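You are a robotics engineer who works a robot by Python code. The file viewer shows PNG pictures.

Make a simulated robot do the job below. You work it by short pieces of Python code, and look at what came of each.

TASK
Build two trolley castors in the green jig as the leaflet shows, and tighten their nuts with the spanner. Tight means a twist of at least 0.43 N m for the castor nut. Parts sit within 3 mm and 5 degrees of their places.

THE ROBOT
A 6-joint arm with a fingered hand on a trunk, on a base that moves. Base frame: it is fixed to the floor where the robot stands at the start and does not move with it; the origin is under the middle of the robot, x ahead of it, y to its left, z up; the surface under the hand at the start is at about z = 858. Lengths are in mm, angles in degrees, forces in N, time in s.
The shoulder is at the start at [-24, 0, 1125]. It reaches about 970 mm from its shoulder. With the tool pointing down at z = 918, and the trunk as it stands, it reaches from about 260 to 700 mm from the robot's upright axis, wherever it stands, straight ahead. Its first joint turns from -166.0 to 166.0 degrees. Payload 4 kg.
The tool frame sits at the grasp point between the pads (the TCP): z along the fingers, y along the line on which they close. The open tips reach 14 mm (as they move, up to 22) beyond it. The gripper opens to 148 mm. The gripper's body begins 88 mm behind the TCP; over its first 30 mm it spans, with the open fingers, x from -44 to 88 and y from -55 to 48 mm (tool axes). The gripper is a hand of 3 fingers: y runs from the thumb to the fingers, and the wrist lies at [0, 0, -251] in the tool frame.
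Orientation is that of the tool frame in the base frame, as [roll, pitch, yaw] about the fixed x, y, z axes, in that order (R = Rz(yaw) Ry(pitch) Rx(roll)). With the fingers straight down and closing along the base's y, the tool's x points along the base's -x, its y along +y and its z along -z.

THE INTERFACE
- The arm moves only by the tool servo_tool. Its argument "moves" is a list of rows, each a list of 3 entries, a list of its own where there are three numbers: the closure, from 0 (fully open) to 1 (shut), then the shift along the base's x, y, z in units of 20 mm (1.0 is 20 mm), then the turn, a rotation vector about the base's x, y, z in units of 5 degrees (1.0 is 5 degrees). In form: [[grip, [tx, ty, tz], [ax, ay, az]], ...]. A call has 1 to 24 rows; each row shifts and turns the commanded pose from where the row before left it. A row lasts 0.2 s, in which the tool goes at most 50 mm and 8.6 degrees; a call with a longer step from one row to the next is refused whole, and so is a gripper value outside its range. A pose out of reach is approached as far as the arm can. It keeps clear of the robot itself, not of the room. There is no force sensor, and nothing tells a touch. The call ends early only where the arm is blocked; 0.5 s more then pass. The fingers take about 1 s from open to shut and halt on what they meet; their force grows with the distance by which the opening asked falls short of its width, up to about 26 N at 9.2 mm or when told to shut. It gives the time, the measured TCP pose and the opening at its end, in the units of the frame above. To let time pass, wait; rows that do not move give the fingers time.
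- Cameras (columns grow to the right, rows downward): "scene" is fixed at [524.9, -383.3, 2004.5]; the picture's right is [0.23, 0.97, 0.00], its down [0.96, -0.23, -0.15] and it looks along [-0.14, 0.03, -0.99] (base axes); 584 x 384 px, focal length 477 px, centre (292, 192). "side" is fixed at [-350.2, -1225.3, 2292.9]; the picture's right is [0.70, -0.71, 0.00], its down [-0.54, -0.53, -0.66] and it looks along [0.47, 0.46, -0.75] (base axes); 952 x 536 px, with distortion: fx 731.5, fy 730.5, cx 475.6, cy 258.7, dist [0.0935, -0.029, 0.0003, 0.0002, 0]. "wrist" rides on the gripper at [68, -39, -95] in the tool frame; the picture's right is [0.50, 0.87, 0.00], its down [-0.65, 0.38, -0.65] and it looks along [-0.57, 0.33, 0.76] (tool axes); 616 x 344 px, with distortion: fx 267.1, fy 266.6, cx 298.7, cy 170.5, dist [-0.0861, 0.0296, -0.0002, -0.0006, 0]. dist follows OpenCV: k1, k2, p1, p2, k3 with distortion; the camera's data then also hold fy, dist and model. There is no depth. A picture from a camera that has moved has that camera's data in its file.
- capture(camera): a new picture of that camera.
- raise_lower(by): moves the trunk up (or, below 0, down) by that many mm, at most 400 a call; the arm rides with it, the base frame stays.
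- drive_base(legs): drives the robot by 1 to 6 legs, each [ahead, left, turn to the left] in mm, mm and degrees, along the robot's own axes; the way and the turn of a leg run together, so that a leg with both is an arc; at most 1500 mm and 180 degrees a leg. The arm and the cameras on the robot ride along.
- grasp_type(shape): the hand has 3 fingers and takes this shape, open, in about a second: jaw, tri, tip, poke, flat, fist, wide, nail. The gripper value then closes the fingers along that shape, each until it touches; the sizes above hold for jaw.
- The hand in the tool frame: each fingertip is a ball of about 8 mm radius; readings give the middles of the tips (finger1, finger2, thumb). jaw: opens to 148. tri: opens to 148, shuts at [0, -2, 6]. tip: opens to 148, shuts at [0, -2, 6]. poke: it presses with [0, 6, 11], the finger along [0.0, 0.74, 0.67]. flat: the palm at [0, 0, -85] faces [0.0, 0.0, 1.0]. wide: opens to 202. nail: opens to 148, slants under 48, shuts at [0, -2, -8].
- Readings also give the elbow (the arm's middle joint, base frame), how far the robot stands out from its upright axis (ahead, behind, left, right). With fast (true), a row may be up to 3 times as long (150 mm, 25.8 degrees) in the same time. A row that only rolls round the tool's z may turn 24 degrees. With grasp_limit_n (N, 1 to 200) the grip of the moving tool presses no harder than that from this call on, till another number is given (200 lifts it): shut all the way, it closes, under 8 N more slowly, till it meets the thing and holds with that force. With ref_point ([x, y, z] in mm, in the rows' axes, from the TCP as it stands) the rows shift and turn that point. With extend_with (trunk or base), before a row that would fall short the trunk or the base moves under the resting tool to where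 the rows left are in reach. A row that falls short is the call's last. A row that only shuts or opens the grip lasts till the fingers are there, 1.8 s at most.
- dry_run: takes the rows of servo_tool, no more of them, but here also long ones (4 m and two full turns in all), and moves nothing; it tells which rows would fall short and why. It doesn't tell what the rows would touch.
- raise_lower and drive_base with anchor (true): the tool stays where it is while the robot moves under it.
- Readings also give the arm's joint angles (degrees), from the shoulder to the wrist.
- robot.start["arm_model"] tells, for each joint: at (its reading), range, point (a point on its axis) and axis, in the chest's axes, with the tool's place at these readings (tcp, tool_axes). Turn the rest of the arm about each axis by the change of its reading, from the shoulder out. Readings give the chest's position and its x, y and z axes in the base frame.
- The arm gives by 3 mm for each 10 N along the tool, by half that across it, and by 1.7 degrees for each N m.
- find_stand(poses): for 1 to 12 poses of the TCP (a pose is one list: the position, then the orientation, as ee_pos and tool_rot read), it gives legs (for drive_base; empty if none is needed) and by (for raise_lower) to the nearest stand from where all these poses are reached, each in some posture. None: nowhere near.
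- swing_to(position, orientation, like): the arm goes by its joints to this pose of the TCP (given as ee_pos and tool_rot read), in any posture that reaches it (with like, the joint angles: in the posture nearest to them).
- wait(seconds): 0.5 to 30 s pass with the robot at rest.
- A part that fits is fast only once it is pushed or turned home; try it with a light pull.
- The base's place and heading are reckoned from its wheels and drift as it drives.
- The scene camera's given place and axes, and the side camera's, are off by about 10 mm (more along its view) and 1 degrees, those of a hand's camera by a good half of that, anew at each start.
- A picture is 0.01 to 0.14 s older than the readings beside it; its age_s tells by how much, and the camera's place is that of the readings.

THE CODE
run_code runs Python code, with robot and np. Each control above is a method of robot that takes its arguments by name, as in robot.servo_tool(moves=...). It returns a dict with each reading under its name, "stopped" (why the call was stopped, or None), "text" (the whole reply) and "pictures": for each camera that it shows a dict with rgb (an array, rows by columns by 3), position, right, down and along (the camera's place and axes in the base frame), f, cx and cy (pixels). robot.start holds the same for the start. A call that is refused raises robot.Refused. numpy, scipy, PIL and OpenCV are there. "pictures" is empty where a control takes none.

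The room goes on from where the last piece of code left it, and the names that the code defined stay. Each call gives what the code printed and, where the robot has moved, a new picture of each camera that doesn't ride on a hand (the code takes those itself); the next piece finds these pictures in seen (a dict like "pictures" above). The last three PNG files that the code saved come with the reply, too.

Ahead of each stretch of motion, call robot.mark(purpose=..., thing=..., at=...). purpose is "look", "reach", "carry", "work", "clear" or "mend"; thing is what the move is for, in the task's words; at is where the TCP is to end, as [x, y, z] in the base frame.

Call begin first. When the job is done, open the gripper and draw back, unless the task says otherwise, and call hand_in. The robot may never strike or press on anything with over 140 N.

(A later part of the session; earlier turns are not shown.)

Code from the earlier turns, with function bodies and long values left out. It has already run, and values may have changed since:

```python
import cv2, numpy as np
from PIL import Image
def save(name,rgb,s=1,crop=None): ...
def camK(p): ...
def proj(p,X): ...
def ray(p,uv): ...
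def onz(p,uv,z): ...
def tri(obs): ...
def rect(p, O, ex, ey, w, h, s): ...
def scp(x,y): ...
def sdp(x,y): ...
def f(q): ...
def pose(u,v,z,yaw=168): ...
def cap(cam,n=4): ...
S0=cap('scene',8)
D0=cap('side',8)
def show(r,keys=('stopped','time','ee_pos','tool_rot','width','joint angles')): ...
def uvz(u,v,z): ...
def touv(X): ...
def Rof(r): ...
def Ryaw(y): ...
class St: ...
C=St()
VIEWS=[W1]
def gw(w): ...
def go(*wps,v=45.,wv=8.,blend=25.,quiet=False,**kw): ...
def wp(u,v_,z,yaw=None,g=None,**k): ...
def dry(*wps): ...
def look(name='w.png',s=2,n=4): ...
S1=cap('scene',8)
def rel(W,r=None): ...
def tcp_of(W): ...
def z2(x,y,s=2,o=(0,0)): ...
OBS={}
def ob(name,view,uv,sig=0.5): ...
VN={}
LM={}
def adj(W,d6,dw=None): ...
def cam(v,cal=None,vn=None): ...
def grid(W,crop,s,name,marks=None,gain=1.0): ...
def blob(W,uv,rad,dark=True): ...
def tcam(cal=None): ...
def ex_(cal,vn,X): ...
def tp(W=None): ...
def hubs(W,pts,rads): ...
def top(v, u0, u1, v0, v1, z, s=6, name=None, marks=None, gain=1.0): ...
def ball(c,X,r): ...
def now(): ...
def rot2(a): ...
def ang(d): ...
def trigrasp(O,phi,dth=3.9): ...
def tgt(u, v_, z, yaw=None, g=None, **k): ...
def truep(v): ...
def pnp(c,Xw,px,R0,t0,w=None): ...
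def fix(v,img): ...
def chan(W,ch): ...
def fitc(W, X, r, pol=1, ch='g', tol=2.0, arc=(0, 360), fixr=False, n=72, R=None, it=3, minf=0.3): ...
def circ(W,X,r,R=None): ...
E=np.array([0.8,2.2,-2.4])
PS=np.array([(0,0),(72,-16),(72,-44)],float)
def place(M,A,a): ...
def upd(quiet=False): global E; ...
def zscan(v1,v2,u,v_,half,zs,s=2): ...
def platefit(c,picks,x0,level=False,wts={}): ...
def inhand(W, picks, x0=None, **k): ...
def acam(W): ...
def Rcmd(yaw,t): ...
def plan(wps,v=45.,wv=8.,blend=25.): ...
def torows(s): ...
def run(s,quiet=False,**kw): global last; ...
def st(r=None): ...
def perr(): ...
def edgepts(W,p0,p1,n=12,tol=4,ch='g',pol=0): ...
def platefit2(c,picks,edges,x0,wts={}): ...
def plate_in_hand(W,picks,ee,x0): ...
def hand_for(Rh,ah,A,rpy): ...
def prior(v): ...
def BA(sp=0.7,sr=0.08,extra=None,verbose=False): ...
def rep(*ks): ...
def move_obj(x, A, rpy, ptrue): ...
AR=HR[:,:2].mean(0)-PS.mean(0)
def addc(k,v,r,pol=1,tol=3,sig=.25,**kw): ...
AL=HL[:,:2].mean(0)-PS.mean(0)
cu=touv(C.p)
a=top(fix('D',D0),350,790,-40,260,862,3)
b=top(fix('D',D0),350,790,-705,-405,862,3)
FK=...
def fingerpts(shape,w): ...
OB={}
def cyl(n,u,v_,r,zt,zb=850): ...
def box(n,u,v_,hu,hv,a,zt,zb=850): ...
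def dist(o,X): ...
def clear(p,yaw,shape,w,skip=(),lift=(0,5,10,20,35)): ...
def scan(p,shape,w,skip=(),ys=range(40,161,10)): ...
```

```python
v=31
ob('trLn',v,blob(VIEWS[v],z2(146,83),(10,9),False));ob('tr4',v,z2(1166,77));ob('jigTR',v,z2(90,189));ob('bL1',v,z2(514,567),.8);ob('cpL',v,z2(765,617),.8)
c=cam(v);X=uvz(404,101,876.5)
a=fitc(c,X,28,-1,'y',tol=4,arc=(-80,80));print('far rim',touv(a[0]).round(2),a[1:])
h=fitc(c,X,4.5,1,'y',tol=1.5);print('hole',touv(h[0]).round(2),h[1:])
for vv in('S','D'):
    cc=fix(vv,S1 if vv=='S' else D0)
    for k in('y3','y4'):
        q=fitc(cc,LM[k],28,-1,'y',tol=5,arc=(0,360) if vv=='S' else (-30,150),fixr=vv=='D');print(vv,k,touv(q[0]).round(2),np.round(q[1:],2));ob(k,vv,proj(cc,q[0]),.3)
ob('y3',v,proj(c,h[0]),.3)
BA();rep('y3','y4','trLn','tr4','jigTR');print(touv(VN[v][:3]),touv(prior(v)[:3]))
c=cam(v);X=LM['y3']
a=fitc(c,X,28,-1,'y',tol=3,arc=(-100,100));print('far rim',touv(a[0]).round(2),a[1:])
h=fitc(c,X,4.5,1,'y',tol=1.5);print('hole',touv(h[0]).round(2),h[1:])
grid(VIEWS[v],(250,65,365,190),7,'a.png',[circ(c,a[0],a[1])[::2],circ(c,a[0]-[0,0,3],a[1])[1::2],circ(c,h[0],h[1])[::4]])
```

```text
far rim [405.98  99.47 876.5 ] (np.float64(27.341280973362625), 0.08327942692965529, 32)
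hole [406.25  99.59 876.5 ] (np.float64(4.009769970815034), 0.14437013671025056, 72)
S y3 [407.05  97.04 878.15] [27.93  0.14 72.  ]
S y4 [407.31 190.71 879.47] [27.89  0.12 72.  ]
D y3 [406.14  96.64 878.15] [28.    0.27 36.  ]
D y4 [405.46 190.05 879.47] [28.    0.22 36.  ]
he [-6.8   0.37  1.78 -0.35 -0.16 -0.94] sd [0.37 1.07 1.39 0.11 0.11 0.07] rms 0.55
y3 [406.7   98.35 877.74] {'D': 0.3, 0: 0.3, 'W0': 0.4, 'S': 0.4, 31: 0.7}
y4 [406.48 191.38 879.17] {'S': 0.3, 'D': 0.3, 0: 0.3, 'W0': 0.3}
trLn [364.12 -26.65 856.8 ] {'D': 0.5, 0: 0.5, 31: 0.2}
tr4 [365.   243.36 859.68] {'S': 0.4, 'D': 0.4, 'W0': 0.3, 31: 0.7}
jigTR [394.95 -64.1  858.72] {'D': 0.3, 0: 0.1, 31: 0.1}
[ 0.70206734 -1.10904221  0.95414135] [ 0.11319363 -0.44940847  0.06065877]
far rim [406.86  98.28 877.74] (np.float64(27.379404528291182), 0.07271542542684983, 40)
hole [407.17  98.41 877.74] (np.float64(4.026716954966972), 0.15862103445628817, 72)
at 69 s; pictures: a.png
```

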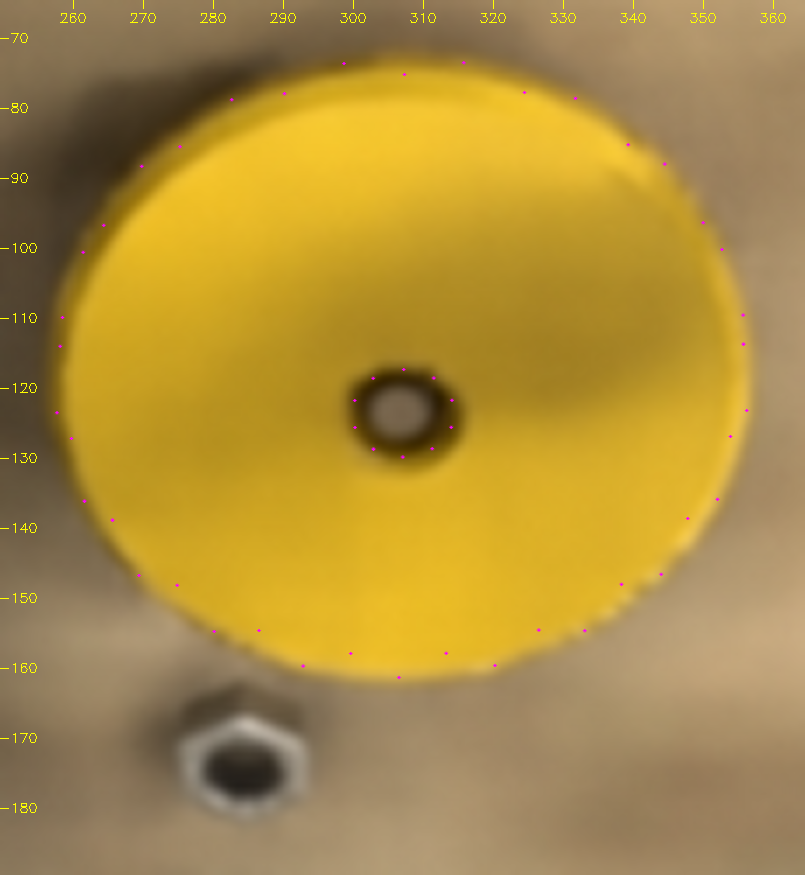

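```python
c=cam(8);Xg=LM['y2']
a=grid(VIEWS[8],(0,0,80,70),9,None,[circ(c,Xg+[0,0,dz],27.5) for dz in(0,-4)],1.)
c=cam(31);b=grid(VIEWS[31],(435,60,535,130),9,None,[circ(c,LM['y4']+[0,0,dz],27.5) for dz in(0,-4)],1.)
Image.fromarray(np.hstack([a,b])).save('a.png')
ob('blRa',8,z2(253,167));ob('blRb',8,z2(322,242));ob('blRa',25,z2(90,308));ob('blRb',25,z2(160,355));ob('blRa','S',scp(415,282));ob('blRb','S',scp(420,329));ob('blRa','D',sdp(792,944));ob('blRb','D',sdp(829,917))
ob('blLa',31,z2(328,389));ob('blLb',31,z2(423,397));ob('blLa','S',scp(1286,221));ob('blLb','S',scp(1333,225));ob('blLa','D',sdp(337,429));ob('blLb','D',sdp(321,402))
for k in('blRa','blRb','blLa','blLb'):LM[k]=tri([(cam(v),o[0]) for v,o in OBS[k].items()])[0]
rep('blRa','blRb','blLa','blLb','y2')
```

```text
blRa [ 462.2  -495.48  900.17] {8: 1.7, 25: 1.5, 'S': 0.1, 'D': 0.2}
blRb [ 490.03 -492.16  900.66] {8: 1.5, 25: 1.1, 'S': 0.0, 'D': 0.1}
blLa [440.21  14.11 900.61] {31: 0.3, 'S': 0.2, 'D': 0.1}
blLb [443.26  41.85 900.79] {31: 0.7, 'S': 0.3, 'D': 0.1}
y2 [ 407.33 -549.75  877.59] {'S': 0.3, 'D': 0.2}
at 69 s; pictures: a.png
```

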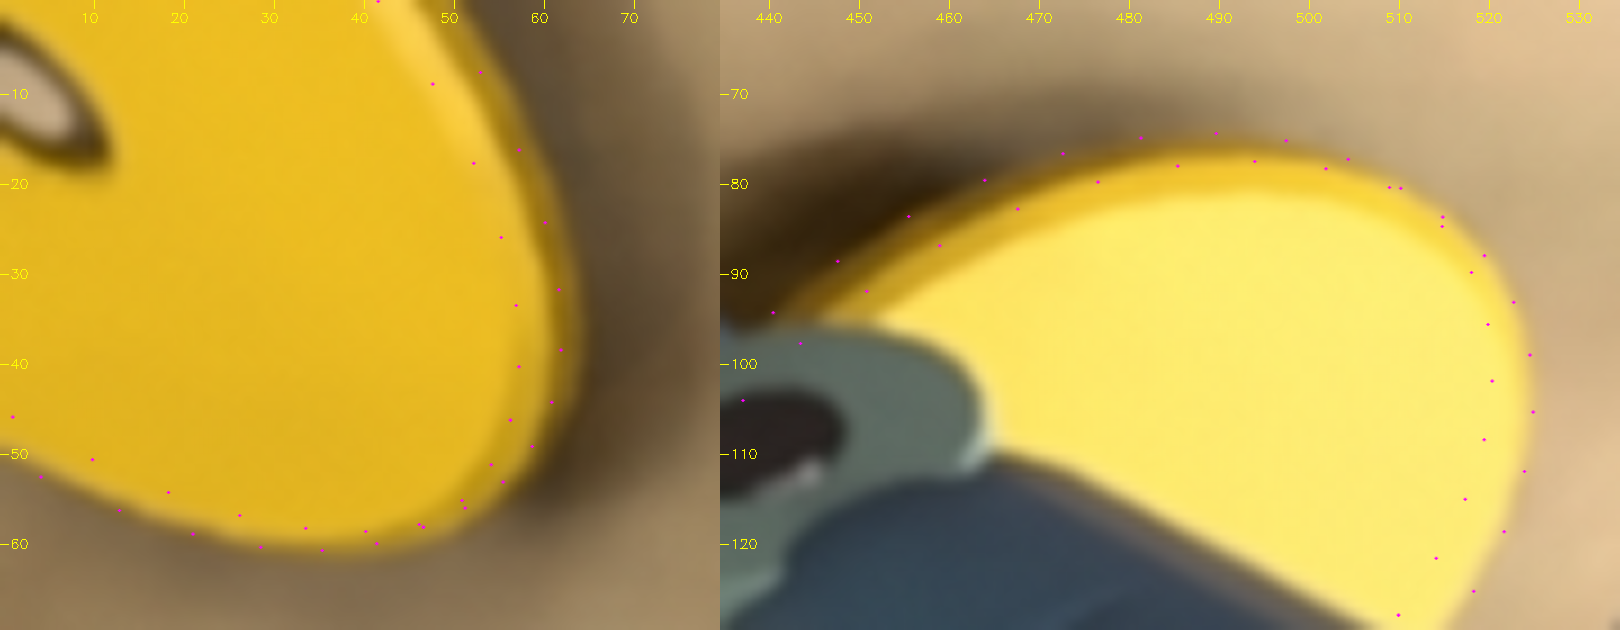

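```python
def tooly(yaw=None): return rot2((C.yaw if yaw is None else yaw)+281.75)[:,0]
def relgo(d_uv,z_true,pt):
    # commanded uvz that puts the true TCP at the given place; pt = present true TCP (uvz)
    return touv(C.p)+np.r_[d_uv,z_true]-pt
pt=touv(truep(31)[0]);G=touv(a[0] if False else LM['y3'])[:2]+tooly()*2.0
q=relgo(G,880,pt);print(pt,q)
go(wp(q[0],q[1],q[2]+16,b=4,v=12),wp(*q,v=9))
go(dict(g=gw(51.5)));Wa=look(None)
robot.mark(purpose='carry',thing='yellow guard (left, lower)',at=list(uvz(*AL,885)))
go(wp(q[0],q[1],q[2]+20,v=7));Wb=look(None)
Image.fromarray(np.hstack([grid(W,(210,70,420,240),4,None,None,1.) for W in(Wa,Wb)])).save('a.png')
```

```text
[405.88038577 101.31175109 912.21152471] [405.72815648 100.40510953 881.12163281]
t69.9 uvz [404.6 101.4 879.7] err [-1.1  1.  -1.4] yaw 137.0 rerr [ 0.2  -0.24  0.1 ] w 73.5 J6 -0.9 tips [[38.6, 22.7, 5.2], [-37.2, 22.8, 5.8], [0.3, -44.9, 5.4]]
t71.2 uvz [404.7 101.5 879.8] err [-1.   1.1 -1.3] yaw 137.0 rerr [ 0.29 -0.29  0.1 ] w 53.0 J6 -0.9 tips [[28.6, 16.4, 5.1], [-29.6, 16.7, 5.1], [-0.2, -34.0, 5.3]]
view 32
t72.2 uvz [405.5 100.4 898.8] err [-0.3 -0.  -2.3] yaw 137.0 rerr [ 0.29 -0.29  0.1 ] w 53.1 J6 -1.8 tips [[29.5, 16.4, 6.4], [-28.3, 16.1, 6.0], [0.2, -33.8, 4.7]]
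view 33
at 72 s; pictures: scene, side, a.png
```

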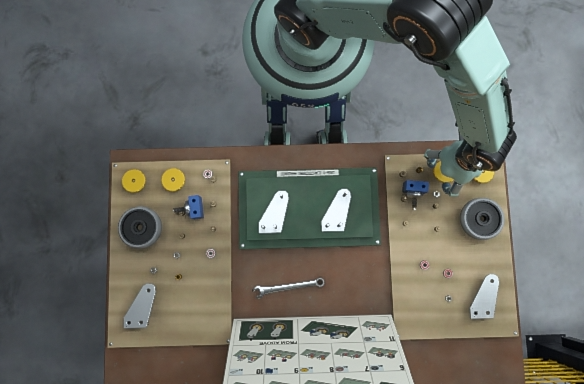

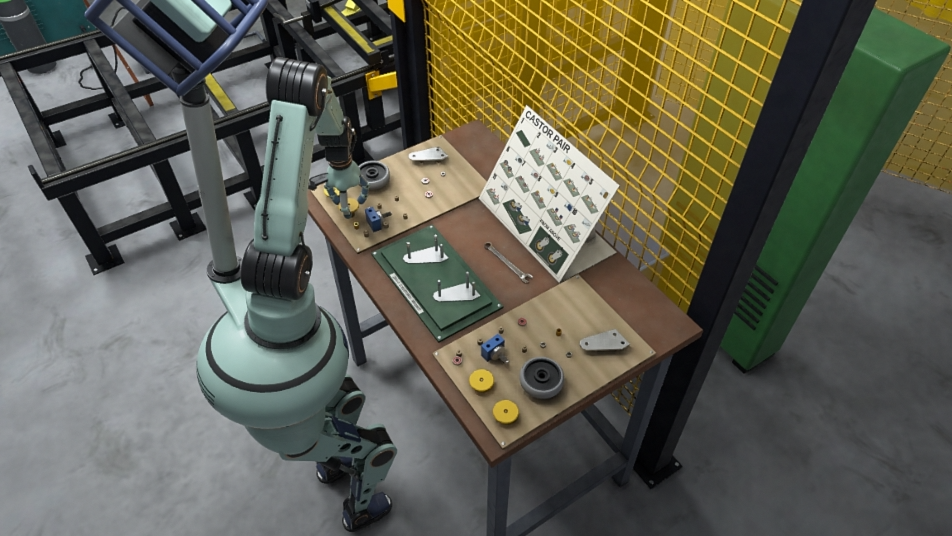

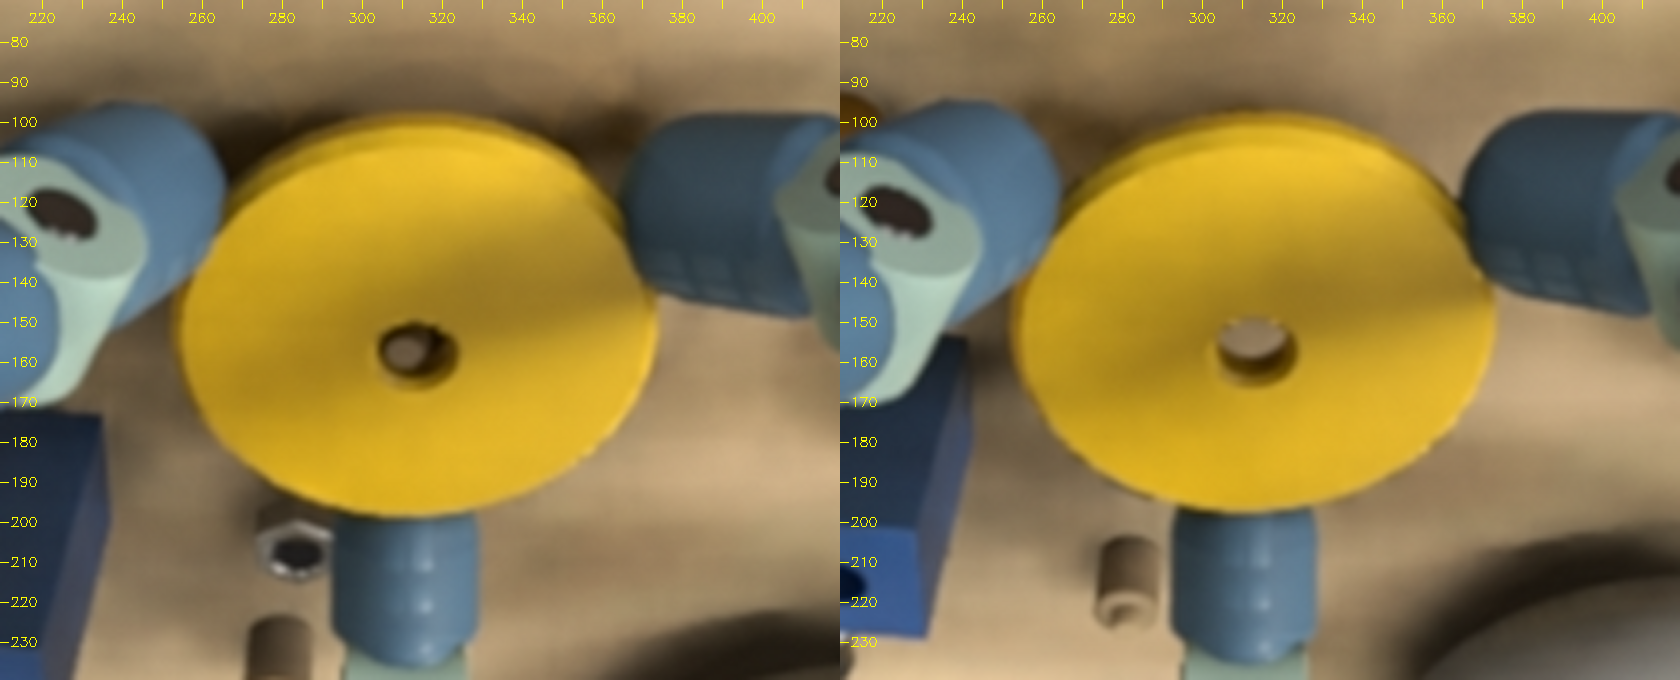

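```python
RT=np.eye(3)
def inhand_c(W,z,r,pol,ch,tol=2.,arc=(0,360),fixr=False,xy=(0,0)):
    c=tcam();c['rgb']=W['rgb'];return fitc(c,[xy[0],xy[1],z],r,pol,ch,tol,arc,fixr,R=RT)
def guard_in_hand(W,z0=2.):
    # depth from the rim's radius, centre from rim and hole
    z=z0
    for i in range(3):
        a=inhand_c(W,z+1.2,27.4,-1,'y',3,arc=((70,135),(165,230),(-62,2)) if False else ((60,240),))
        h=inhand_c(W,z,4.5,1,'y',1.5)
        break
    return a,h
for W in(Wa,Wb):print([np.round(np.r_[q[0],q[1],q[2]],2) for q in guard_in_hand(W)])
W=VIEWS[30];addc('jigBR',30,3.7,-1,tol=2.5,sig=.4);addc('jigTL',30,3.7,-1,tol=2.5,sig=.5);BA()
xL=platefit2(cam(30),dict(aT=z2(510,128),aB=z2(533,67),lT=z2(629,340),sT=z2(564,358),lB=z2(626,249),pc1=z2(666,251)),{(0,1):edgepts(W,z2(585,55),z2(662,240)),(3,4):edgepts(W,z2(484,80),z2(515,225))},[457,-141,874,0,0,0],wts=dict(aT=1))
go(tgt(402,95,935,140,v=15,b=20),tgt(420,20,965,155,v=35,b=40),tgt(xL[0],xL[1],968,170,v=30,b=8),tgt(xL[0],xL[1],960,v=10))
W=look('w.png');upd()
```

```text
[array([-8.700e-01,  1.000e-02,  3.200e+00,  2.755e+01,  1.300e-01]), array([ 0.22, -0.24,  2.  ,  4.36,  0.17])]
[array([-0.19, -0.78,  3.2 , 27.54,  0.1 ]), array([-0.11, -0.66,  2.  ,  4.91,  0.2 ])]
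jigBR 30 [0.59 0.09 0.  ] 3.87 0.06 72
jigTL 30 [ 0.25 -1.13  0.  ] 3.89 0.13 72
he [-6.95  0.71  1.8  -0.28 -0.1  -0.97] sd [0.35 1.05 1.36 0.11 0.1  0.07] rms 0.51
plate A [ 456.96 -141.84  872.39] rpy [-0.36 -0.09 -0.07] res 1.0 sd [0.23 0.25 0.56 0.21 0.23 0.17]
t74.9 uvz [ 456.3 -142.8  963.4] err [ 0.7 -0.6  1.3] yaw 170.0 rerr [ 0.21 -0.19 -0.1 ] w 53.1 J6 -77.5 tips [[28.8, 15.8, 4.2], [-28.3, 16.1, 6.0], [0.0, -34.8, 5.6]]
view 34
true [ 456.54 -142.3   962.65] E [ 0.91 -0.1   0.56] cam-ee [ 0.4  0.9 -1.5] rot [-0.07 -0.13 -0.01]
at 75 s; pictures: scene, side, w.png
```

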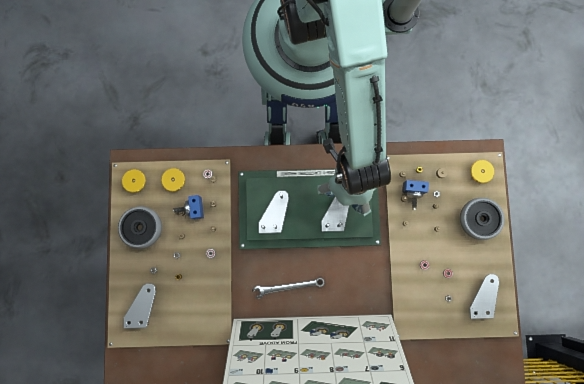

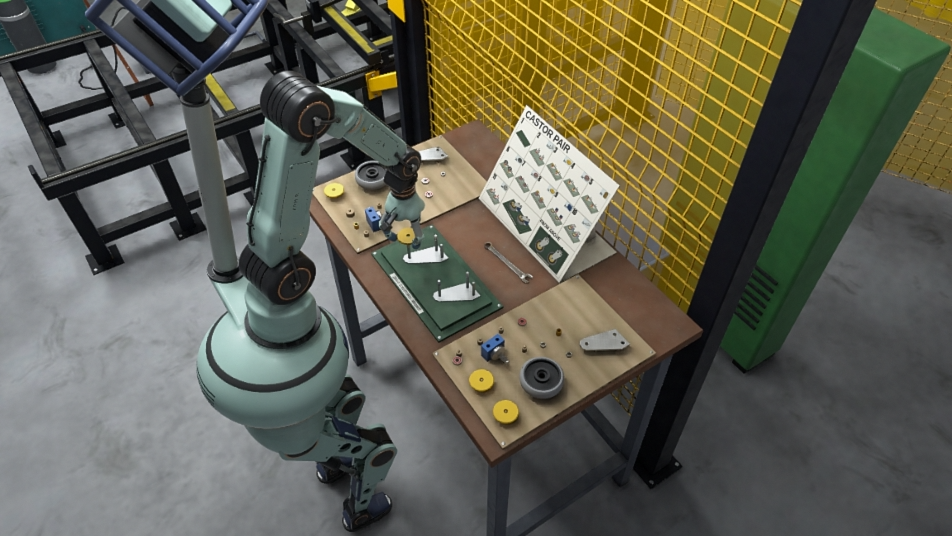

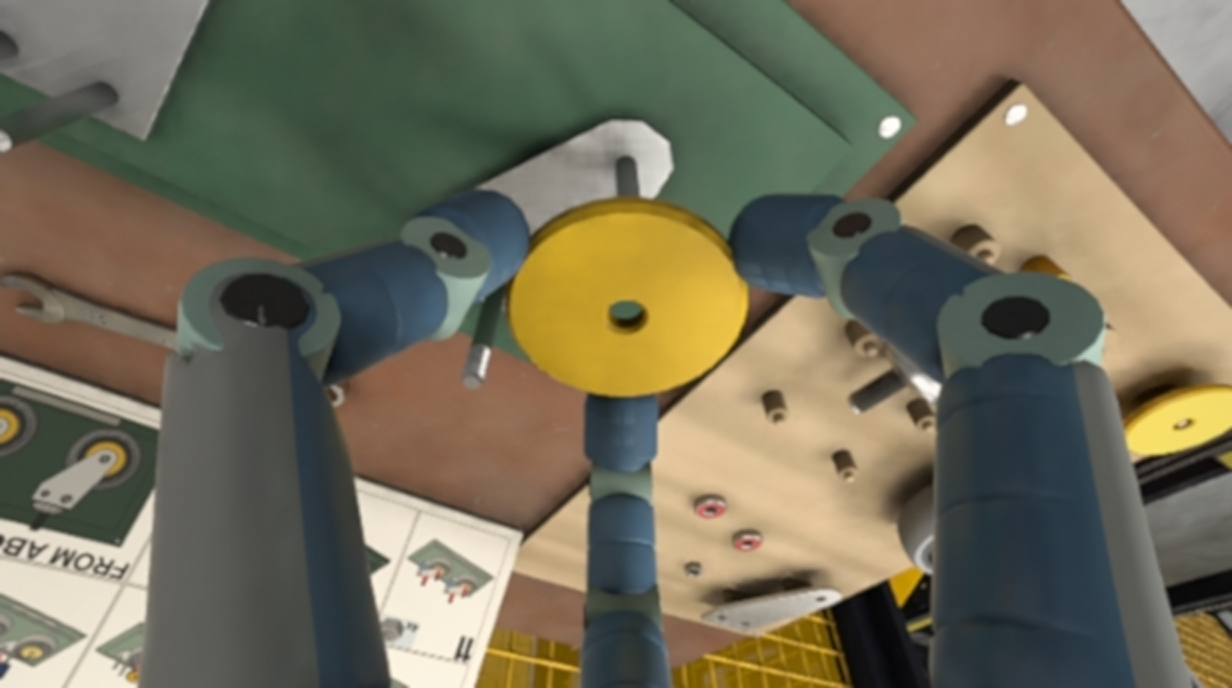

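```python
def camaz(): return C.yaw+41.75
def studbase(c,A0,zb,pol=1,ch='g',r=4.,tol=2.,half=75):
    az=camaz();return fitc(c,uvz(A0[0],A0[1],zb),r,pol,ch,tol,arc=(az-half,az+half),fixr=True,n=120)
def hole_world(W,ht):
    c,p_,R_=acam(W);return touv(p_+R_@np.array(ht)),touv(p_)
W=VIEWS[-1];c,p_,R_=acam(W)
sb=studbase(c,xL[:2],873.2);print('stud',touv(sb[0]).round(2),sb[1:])
a,h=guard_in_hand(W,2.3);print(np.round(a[0],2),a[1],np.round(h[0],2),h[1])
hh=inhand_c(W,2.3,4.6,0,'g',1.2,fixr=True);print(hh)
hw,pt=hole_world(W,np.r_[(a[0][:2]+h[0][:2])/2,6.5]);d=touv(sb[0])[:2]-hw[:2];print(hw,d)
grid(W,(270,55,360,175),8,'a.png',[circ(c,sb[0],4)[::3],circ(tcam(),h[0],4.6,RT)[::3],circ(tcam(),a[0],a[1],RT)],1.1)
print('L top',touv(onz(c,z2(473,381),930.6)).round(1),xL[:2]+[72,-16])
```

```text
stud [ 456.69 -140.71  873.2 ] (4.0, 0.06188460881343483, 50)
[-0.63 -0.26  3.5 ] 27.725346796199496 [ 0.28 -1.03  2.3 ] 3.9158277608083396
(array([-0.29709485, -0.31776848,  2.3       ]), 4.6, 0.17479748054286048, 72)
[ 456.7498724 -142.952473   956.1537303] [-0.06240693  2.24173508]
L top [ 527.7 -156.5  930.6] [ 528.96074872 -157.83961914]
at 75 s; pictures: a.png
```

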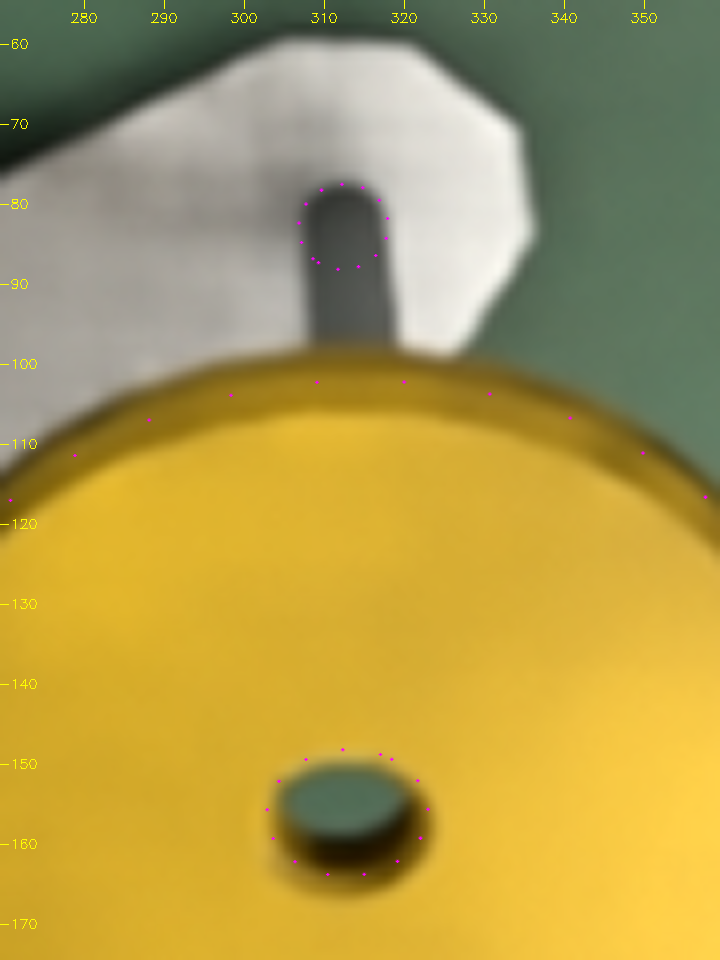

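```python
hw,pt=hole_world(W,np.r_[a[0][:2],6.5]);d=touv(sb[0])[:2]-hw[:2]+[-.3,0];print(d)
q=relgo(pt[:2]+d,942,pt)
go(wp(*q,v=8,b=1),wp(q[0],q[1],q[2]-10,v=3))
W=look(None);upd();grid(W,(230,80,400,220),5,'a.png',None,1.1)
```

```text
[-0.80614116  1.84292684]
t76.3 uvz [ 455.6 -139.6  930.6] err [ 0.7  0.8 -0.8] yaw 170.0 rerr [ 0.11 -0.2  -0.1 ] w 53.1 J6 -76.1 tips [[28.8, 15.8, 4.2], [-28.3, 16.1, 6.0], [0.0, -34.8, 5.6]]
view 35
true [ 456.03 -140.07  930.1 ] E [ 1.2   0.29 -1.34] cam-ee [ 0.9 -1.  -1. ] rot [-0.08 -0.06 -0.09]
at 76 s; pictures: scene, side, a.png
```

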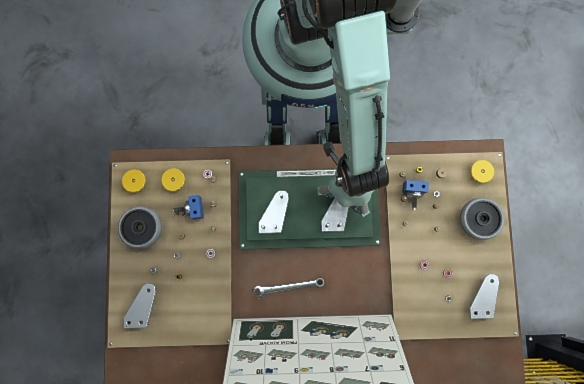

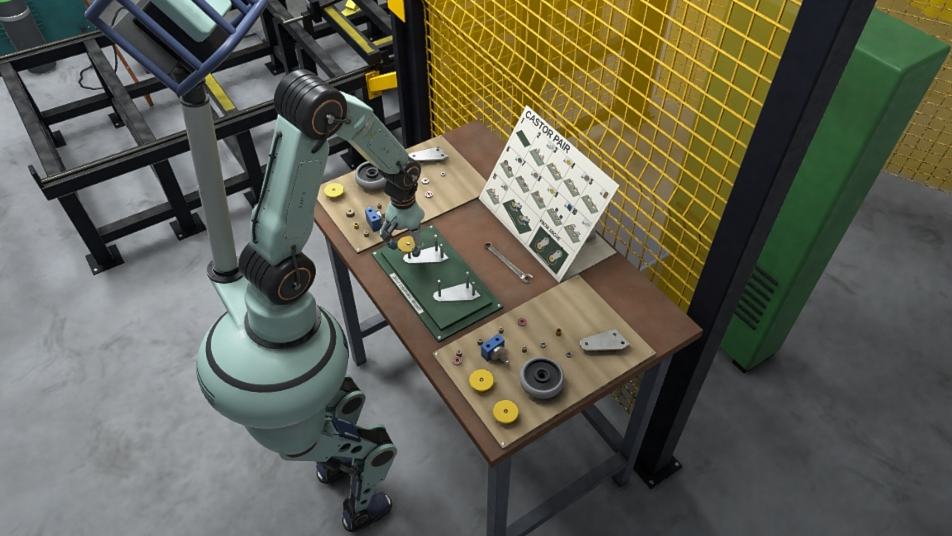

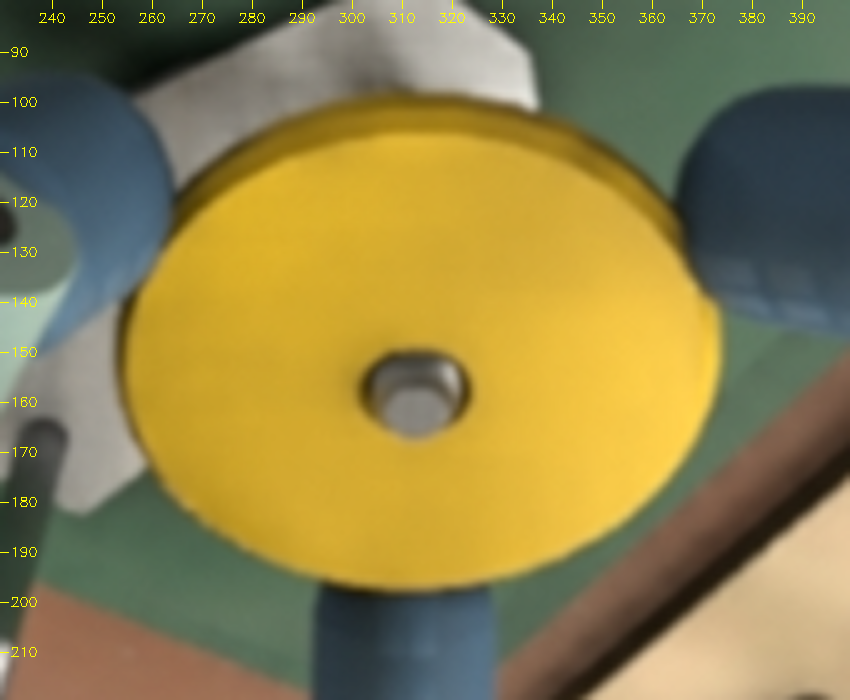

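```python
cu=touv(C.p);go(wp(cu[0],cu[1],885.3-E[2],v=11))
robot.mark(purpose='clear',thing='yellow guard (left, lower)',at=list(uvz(*AL,955)))
go(dict(g=gw(74)),quiet=True);Wa=look(None)
robot.mark(purpose='reach',thing='yellow guard (right, lower)',at=list(uvz(407.3,-549.8,880)))
G=touv(LM['y2'])[:2]+tooly(100)*1.5
go(wp(cu[0],cu[1],965,v=28,b=18),tgt(415,-330,975,135,b=60),tgt(G[0],G[1],965,100,b=35),tgt(G[0],G[1],905,v=20))
W=look(None);upd()
Image.fromarray(np.hstack([grid(Wa,(210,70,420,240),4,None),grid(W,(210,70,420,240),4,None)])).save('a.png')
```

```text
t77.7 uvz [ 455.8 -140.3  884.4] err [ 1.   0.  -2.2] yaw 170.0 rerr [ 0.11 -0.3  -0.1 ] w 53.1 J6 -74.9 tips [[28.8, 15.8, 4.2], [-28.3, 16.1, 6.0], [0.0, -34.8, 5.6]]
view 36
t82.6 uvz [ 408.5 -549.6  904.3] err [ 1.   0.2 -2. ] yaw 100.0 rerr [0.19 0.07 0.1 ] w 73.5 J6 -79.9 tips [[38.8, 22.9, 5.8], [-39.1, 22.4, 5.9], [-0.6, -45.2, 5.7]]
view 37
true [ 408.7  -549.77  904.08] E [ 1.24  0.04 -2.26] cam-ee [ 0.4 -0.3 -0.4] rot [0.13 0.22 0.23]
at 83 s; pictures: scene, side, a.png
```

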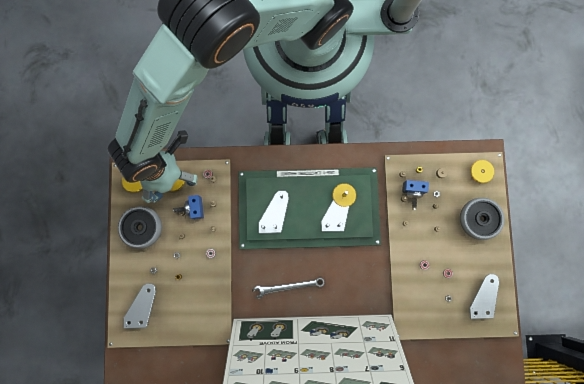

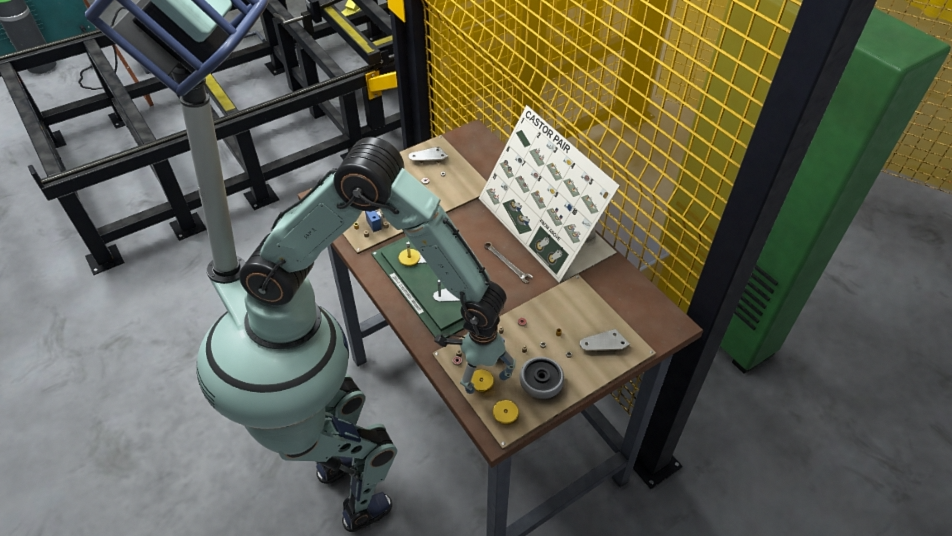

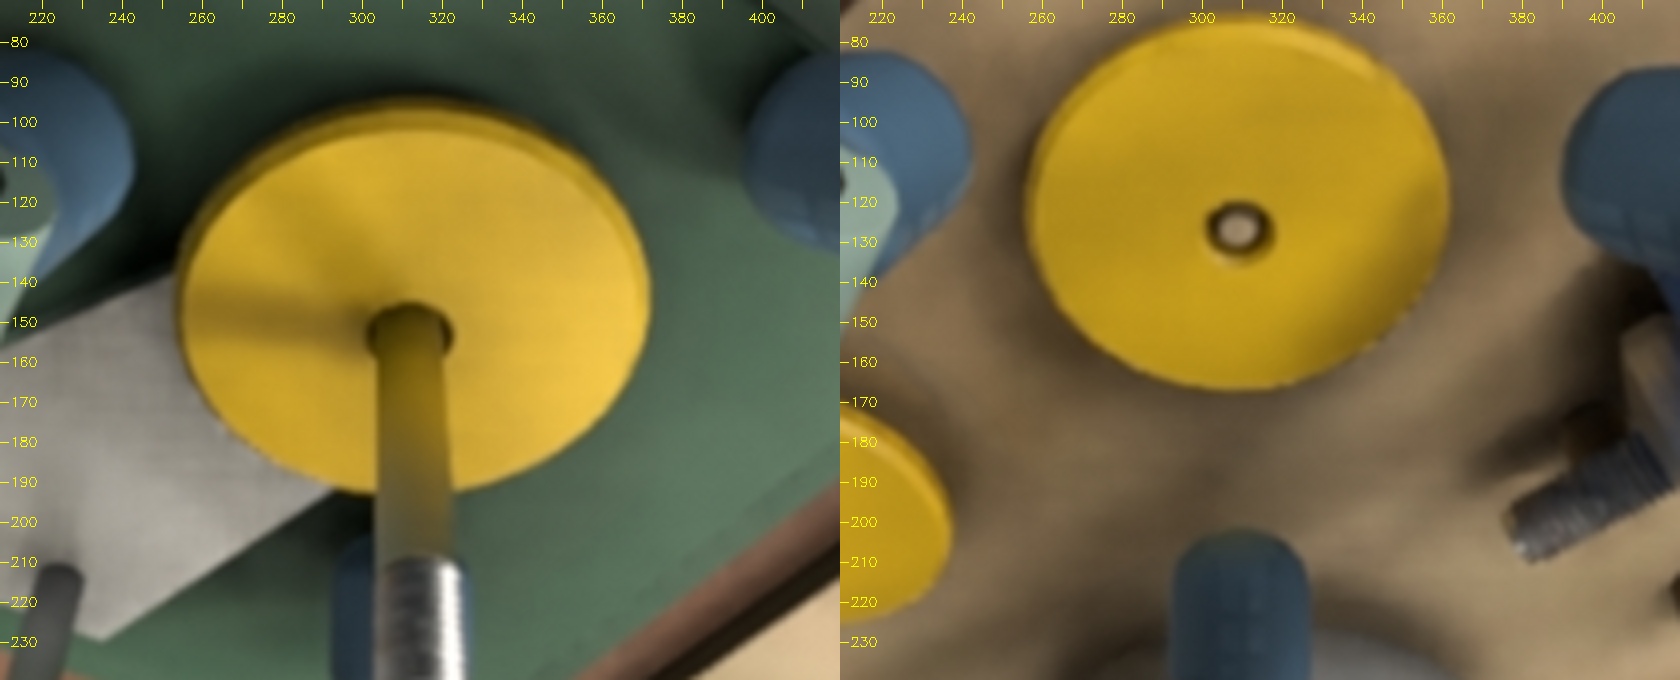

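```python
def ring3d(c,X,r,pol,ch,tol,arc):
    # centre of a level circle of known radius; depth from its apparent size
    Cc=camK(c)[3]
    for i in range(2):
        X,r_,e,n=fitc(c,X,r,pol,ch,tol,arc);X=Cc+(X-Cc)*r/r_;tol=1.5
    return X,e,n
def pick_guard(W,k):
    c,p_,R_=acam(W);az=camaz()+180
    X,e,n=ring3d(c,LM[k]-[0,0,1.2],27.62,-1,'y',4,(az-95,az+95));Xf=fitc(c,np.r_[X[:2],876.6],27.6,-1,'y',3,(az-95,az+95))
    print('guard by size',touv(X).round(2),'by height',touv(Xf[0]).round(2),round(Xf[1],2),e,n)
    X=touv((X+Xf[0])/2);q=relgo(X[:2]+tooly()*.5,X[2]+3.4,touv(p_))
    go(wp(q[0],q[1],q[2]+12,b=4,v=12),wp(*q,v=9),quiet=True);go(dict(g=gw(51.5)));return q
q=pick_guard(VIEWS[-1],'y2')
robot.mark(purpose='carry',thing='yellow guard (right, lower)',at=list(uvz(*AR,885)))
E=np.array([1,0,-1.])
go(wp(q[0],q[1],q[2]+14,v=8,b=3),wp(q[0],q[1],935,v=20,b=25),tgt(425,-430,968,85,v=35,b=40),tgt(456.4,-290.2,968,70,v=30,b=8),tgt(456.4,-290.2,958,v=10))
W=look(None);upd()
def hover_guard(W,A0,zb):
    c,p_,R_=acam(W);sb=studbase(c,A0,zb);ct=tcam();ct['rgb']=W['rgb']
    X=np.array([0,0,3.5]);Cc=camK(ct)[3]
    for i in range(2):
        X,r_,e,n=fitc(ct,X,27.62,-1,'y',3,((60,240),),R=RT);X=Cc+(X-Cc)*27.62/r_
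    hw=touv(p_+R_@(X+[0,0,3.3]));d=touv(sb[0])[:2]-hw[:2];print('stud',touv(sb[0]).round(2),sb[2:],'guard in hand',X.round(2),e,'d',d.round(2))
    grid(W,(240,55,390,205),6,'a.png',[circ(c,sb[0],4)[::3],circ(ct,X-[0,0,1.2],4.7,RT)[::3],circ(ct,X,27.62,RT)],1.1);return d,touv(p_),X
d,pt,X=hover_guard(W,(456.4,-290.2),873.5)
```

```text
guard by size [ 406.69 -551.07  876.43] by height [ 406.59 -551.    876.6 ] 27.59 0.09057639446062993 38
t84.9 uvz [ 406.7 -551.5  882.5] err [ 0.9 -0.6  0.3] yaw 100.0 rerr [0.09 0.04 0.  ] w 53.3 J6 -80.9 tips [[28.2, 16.6, 4.5], [-27.0, 16.1, 5.0], [1.0, -33.5, 5.0]]
t87.9 uvz [ 458.4 -288.9  958.1] err [ 3.   1.3 -0.9] yaw 70.0 rerr [-0.07  0.21  0.1 ] w 52.8 J6 -7.0 tips [[28.2, 16.6, 4.5], [-28.9, 15.2, 4.7], [0.5, -33.7, 6.4]]
view 38
true [ 459.   -287.96  957.75] E [ 3.6   2.24 -1.25] cam-ee [ 1.1  1.9 -0.7] rot [0.07 0.2  0.1 ]
stud [ 456.35 -291.34  873.5 ] (0.06120982442814116, 50) guard in hand [-0.36 -0.93  4.85] 0.07658526013394074 d [-1.65 -3.17]
at 88 s; pictures: scene, side, a.png
```

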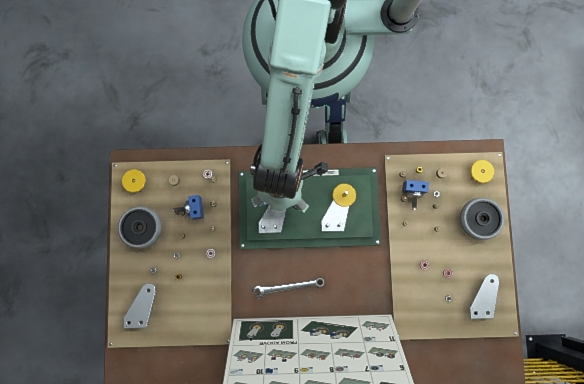

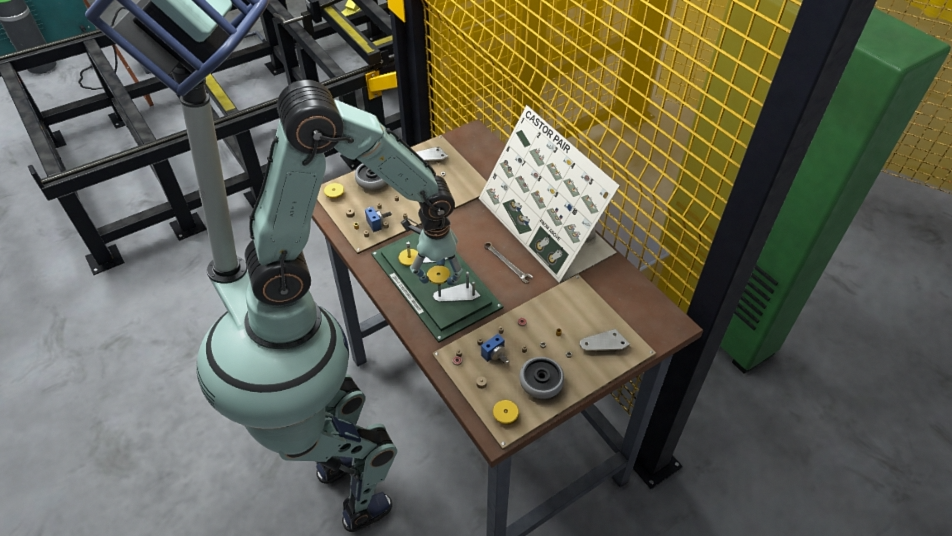

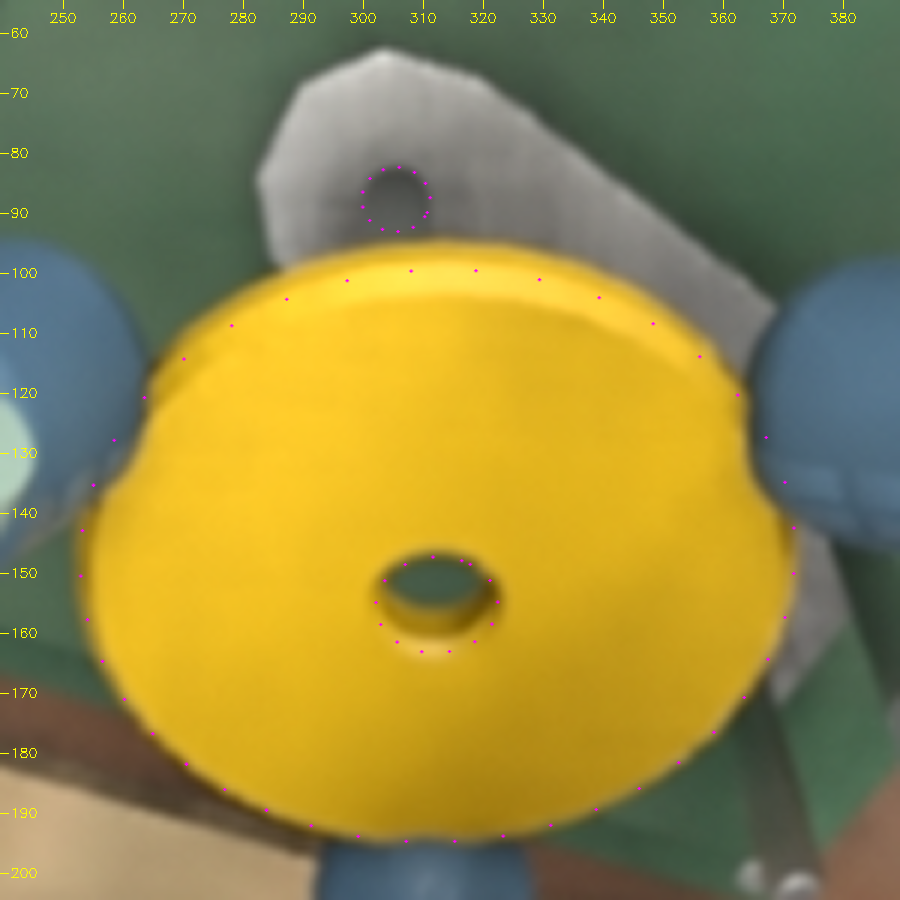

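```python
q=relgo(pt[:2]+d,948.5,pt);go(wp(*q,v=5),quiet=True)
W=look(None);upd();d,pt,X=hover_guard(W,(456.4,-291),873.5)
if np.linalg.norm(d)<1.3:
    q=relgo(pt[:2]+d,941.5,pt);go(wp(*q,v=4,b=1),wp(q[0],q[1],q[2]-10,v=3))
    W=look(None);upd();grid(W,(230,80,400,220),4,'a.png',None,1.1)
```

```text
view 39
true [ 456.16 -292.18  948.38] E [ 2.41  1.19 -1.36] cam-ee [0.8 0.3 0.4] rot [0.15 0.08 0.18]
stud [ 456.59 -290.97  873.5 ] (0.04222455649381596, 50) guard in hand [-0.52 -1.06  5.28] 0.07387645357465367 d [1.56 1.54]
at 89 s; pictures: scene, side, a.png
```

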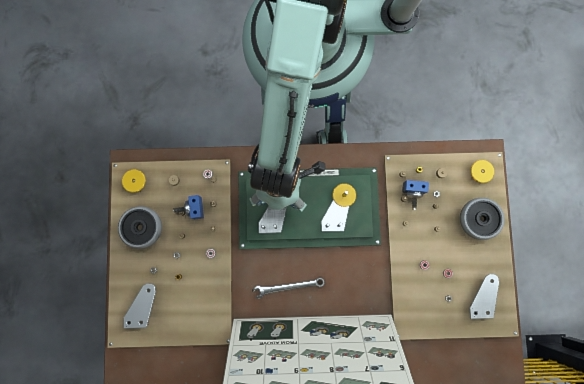

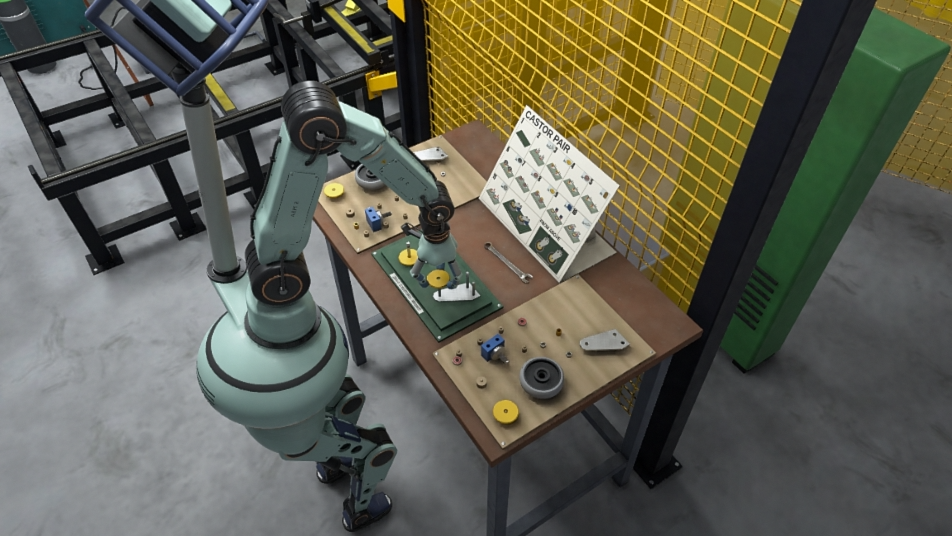

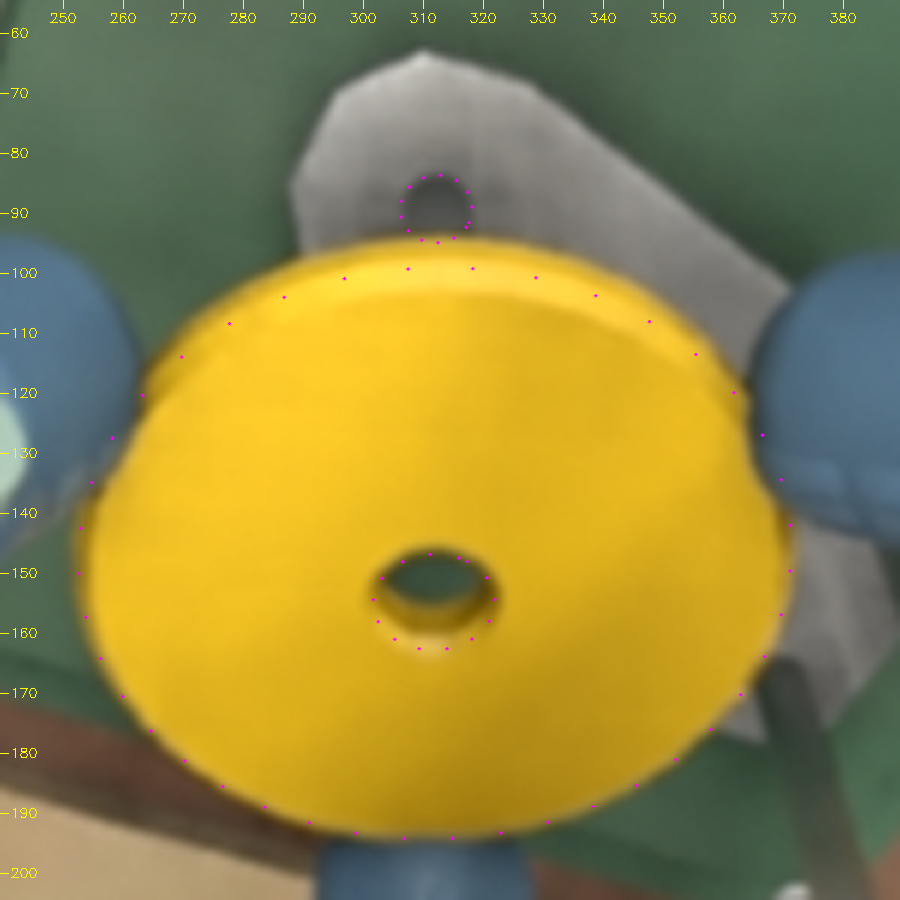

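```python
q=relgo(pt[:2]+d*.6,942.5,pt);go(wp(*q,v=4,b=1),wp(q[0],q[1],q[2]-10,v=3))
W=look(None);upd();grid(W,(230,80,400,220),4,'a.png',None,1.1)
```

```text
t90.3 uvz [ 456.9 -292.7  933.5] err [ 2.2 -0.3 -0.4] yaw 70.0 rerr [ 0.1  -0.01  0.3 ] w 53.4 J6 -8.7 tips [[27.6, 15.6, 5.0], [-28.7, 15.8, 5.0], [-0.2, -34.1, 4.7]]
view 40
true [ 457.4  -291.62  932.71] E [ 2.71  0.82 -1.15] cam-ee [ 1.   2.1 -1.6] rot [ 0.22 -0.01  0.16]
at 90 s; pictures: scene, side, a.png
```

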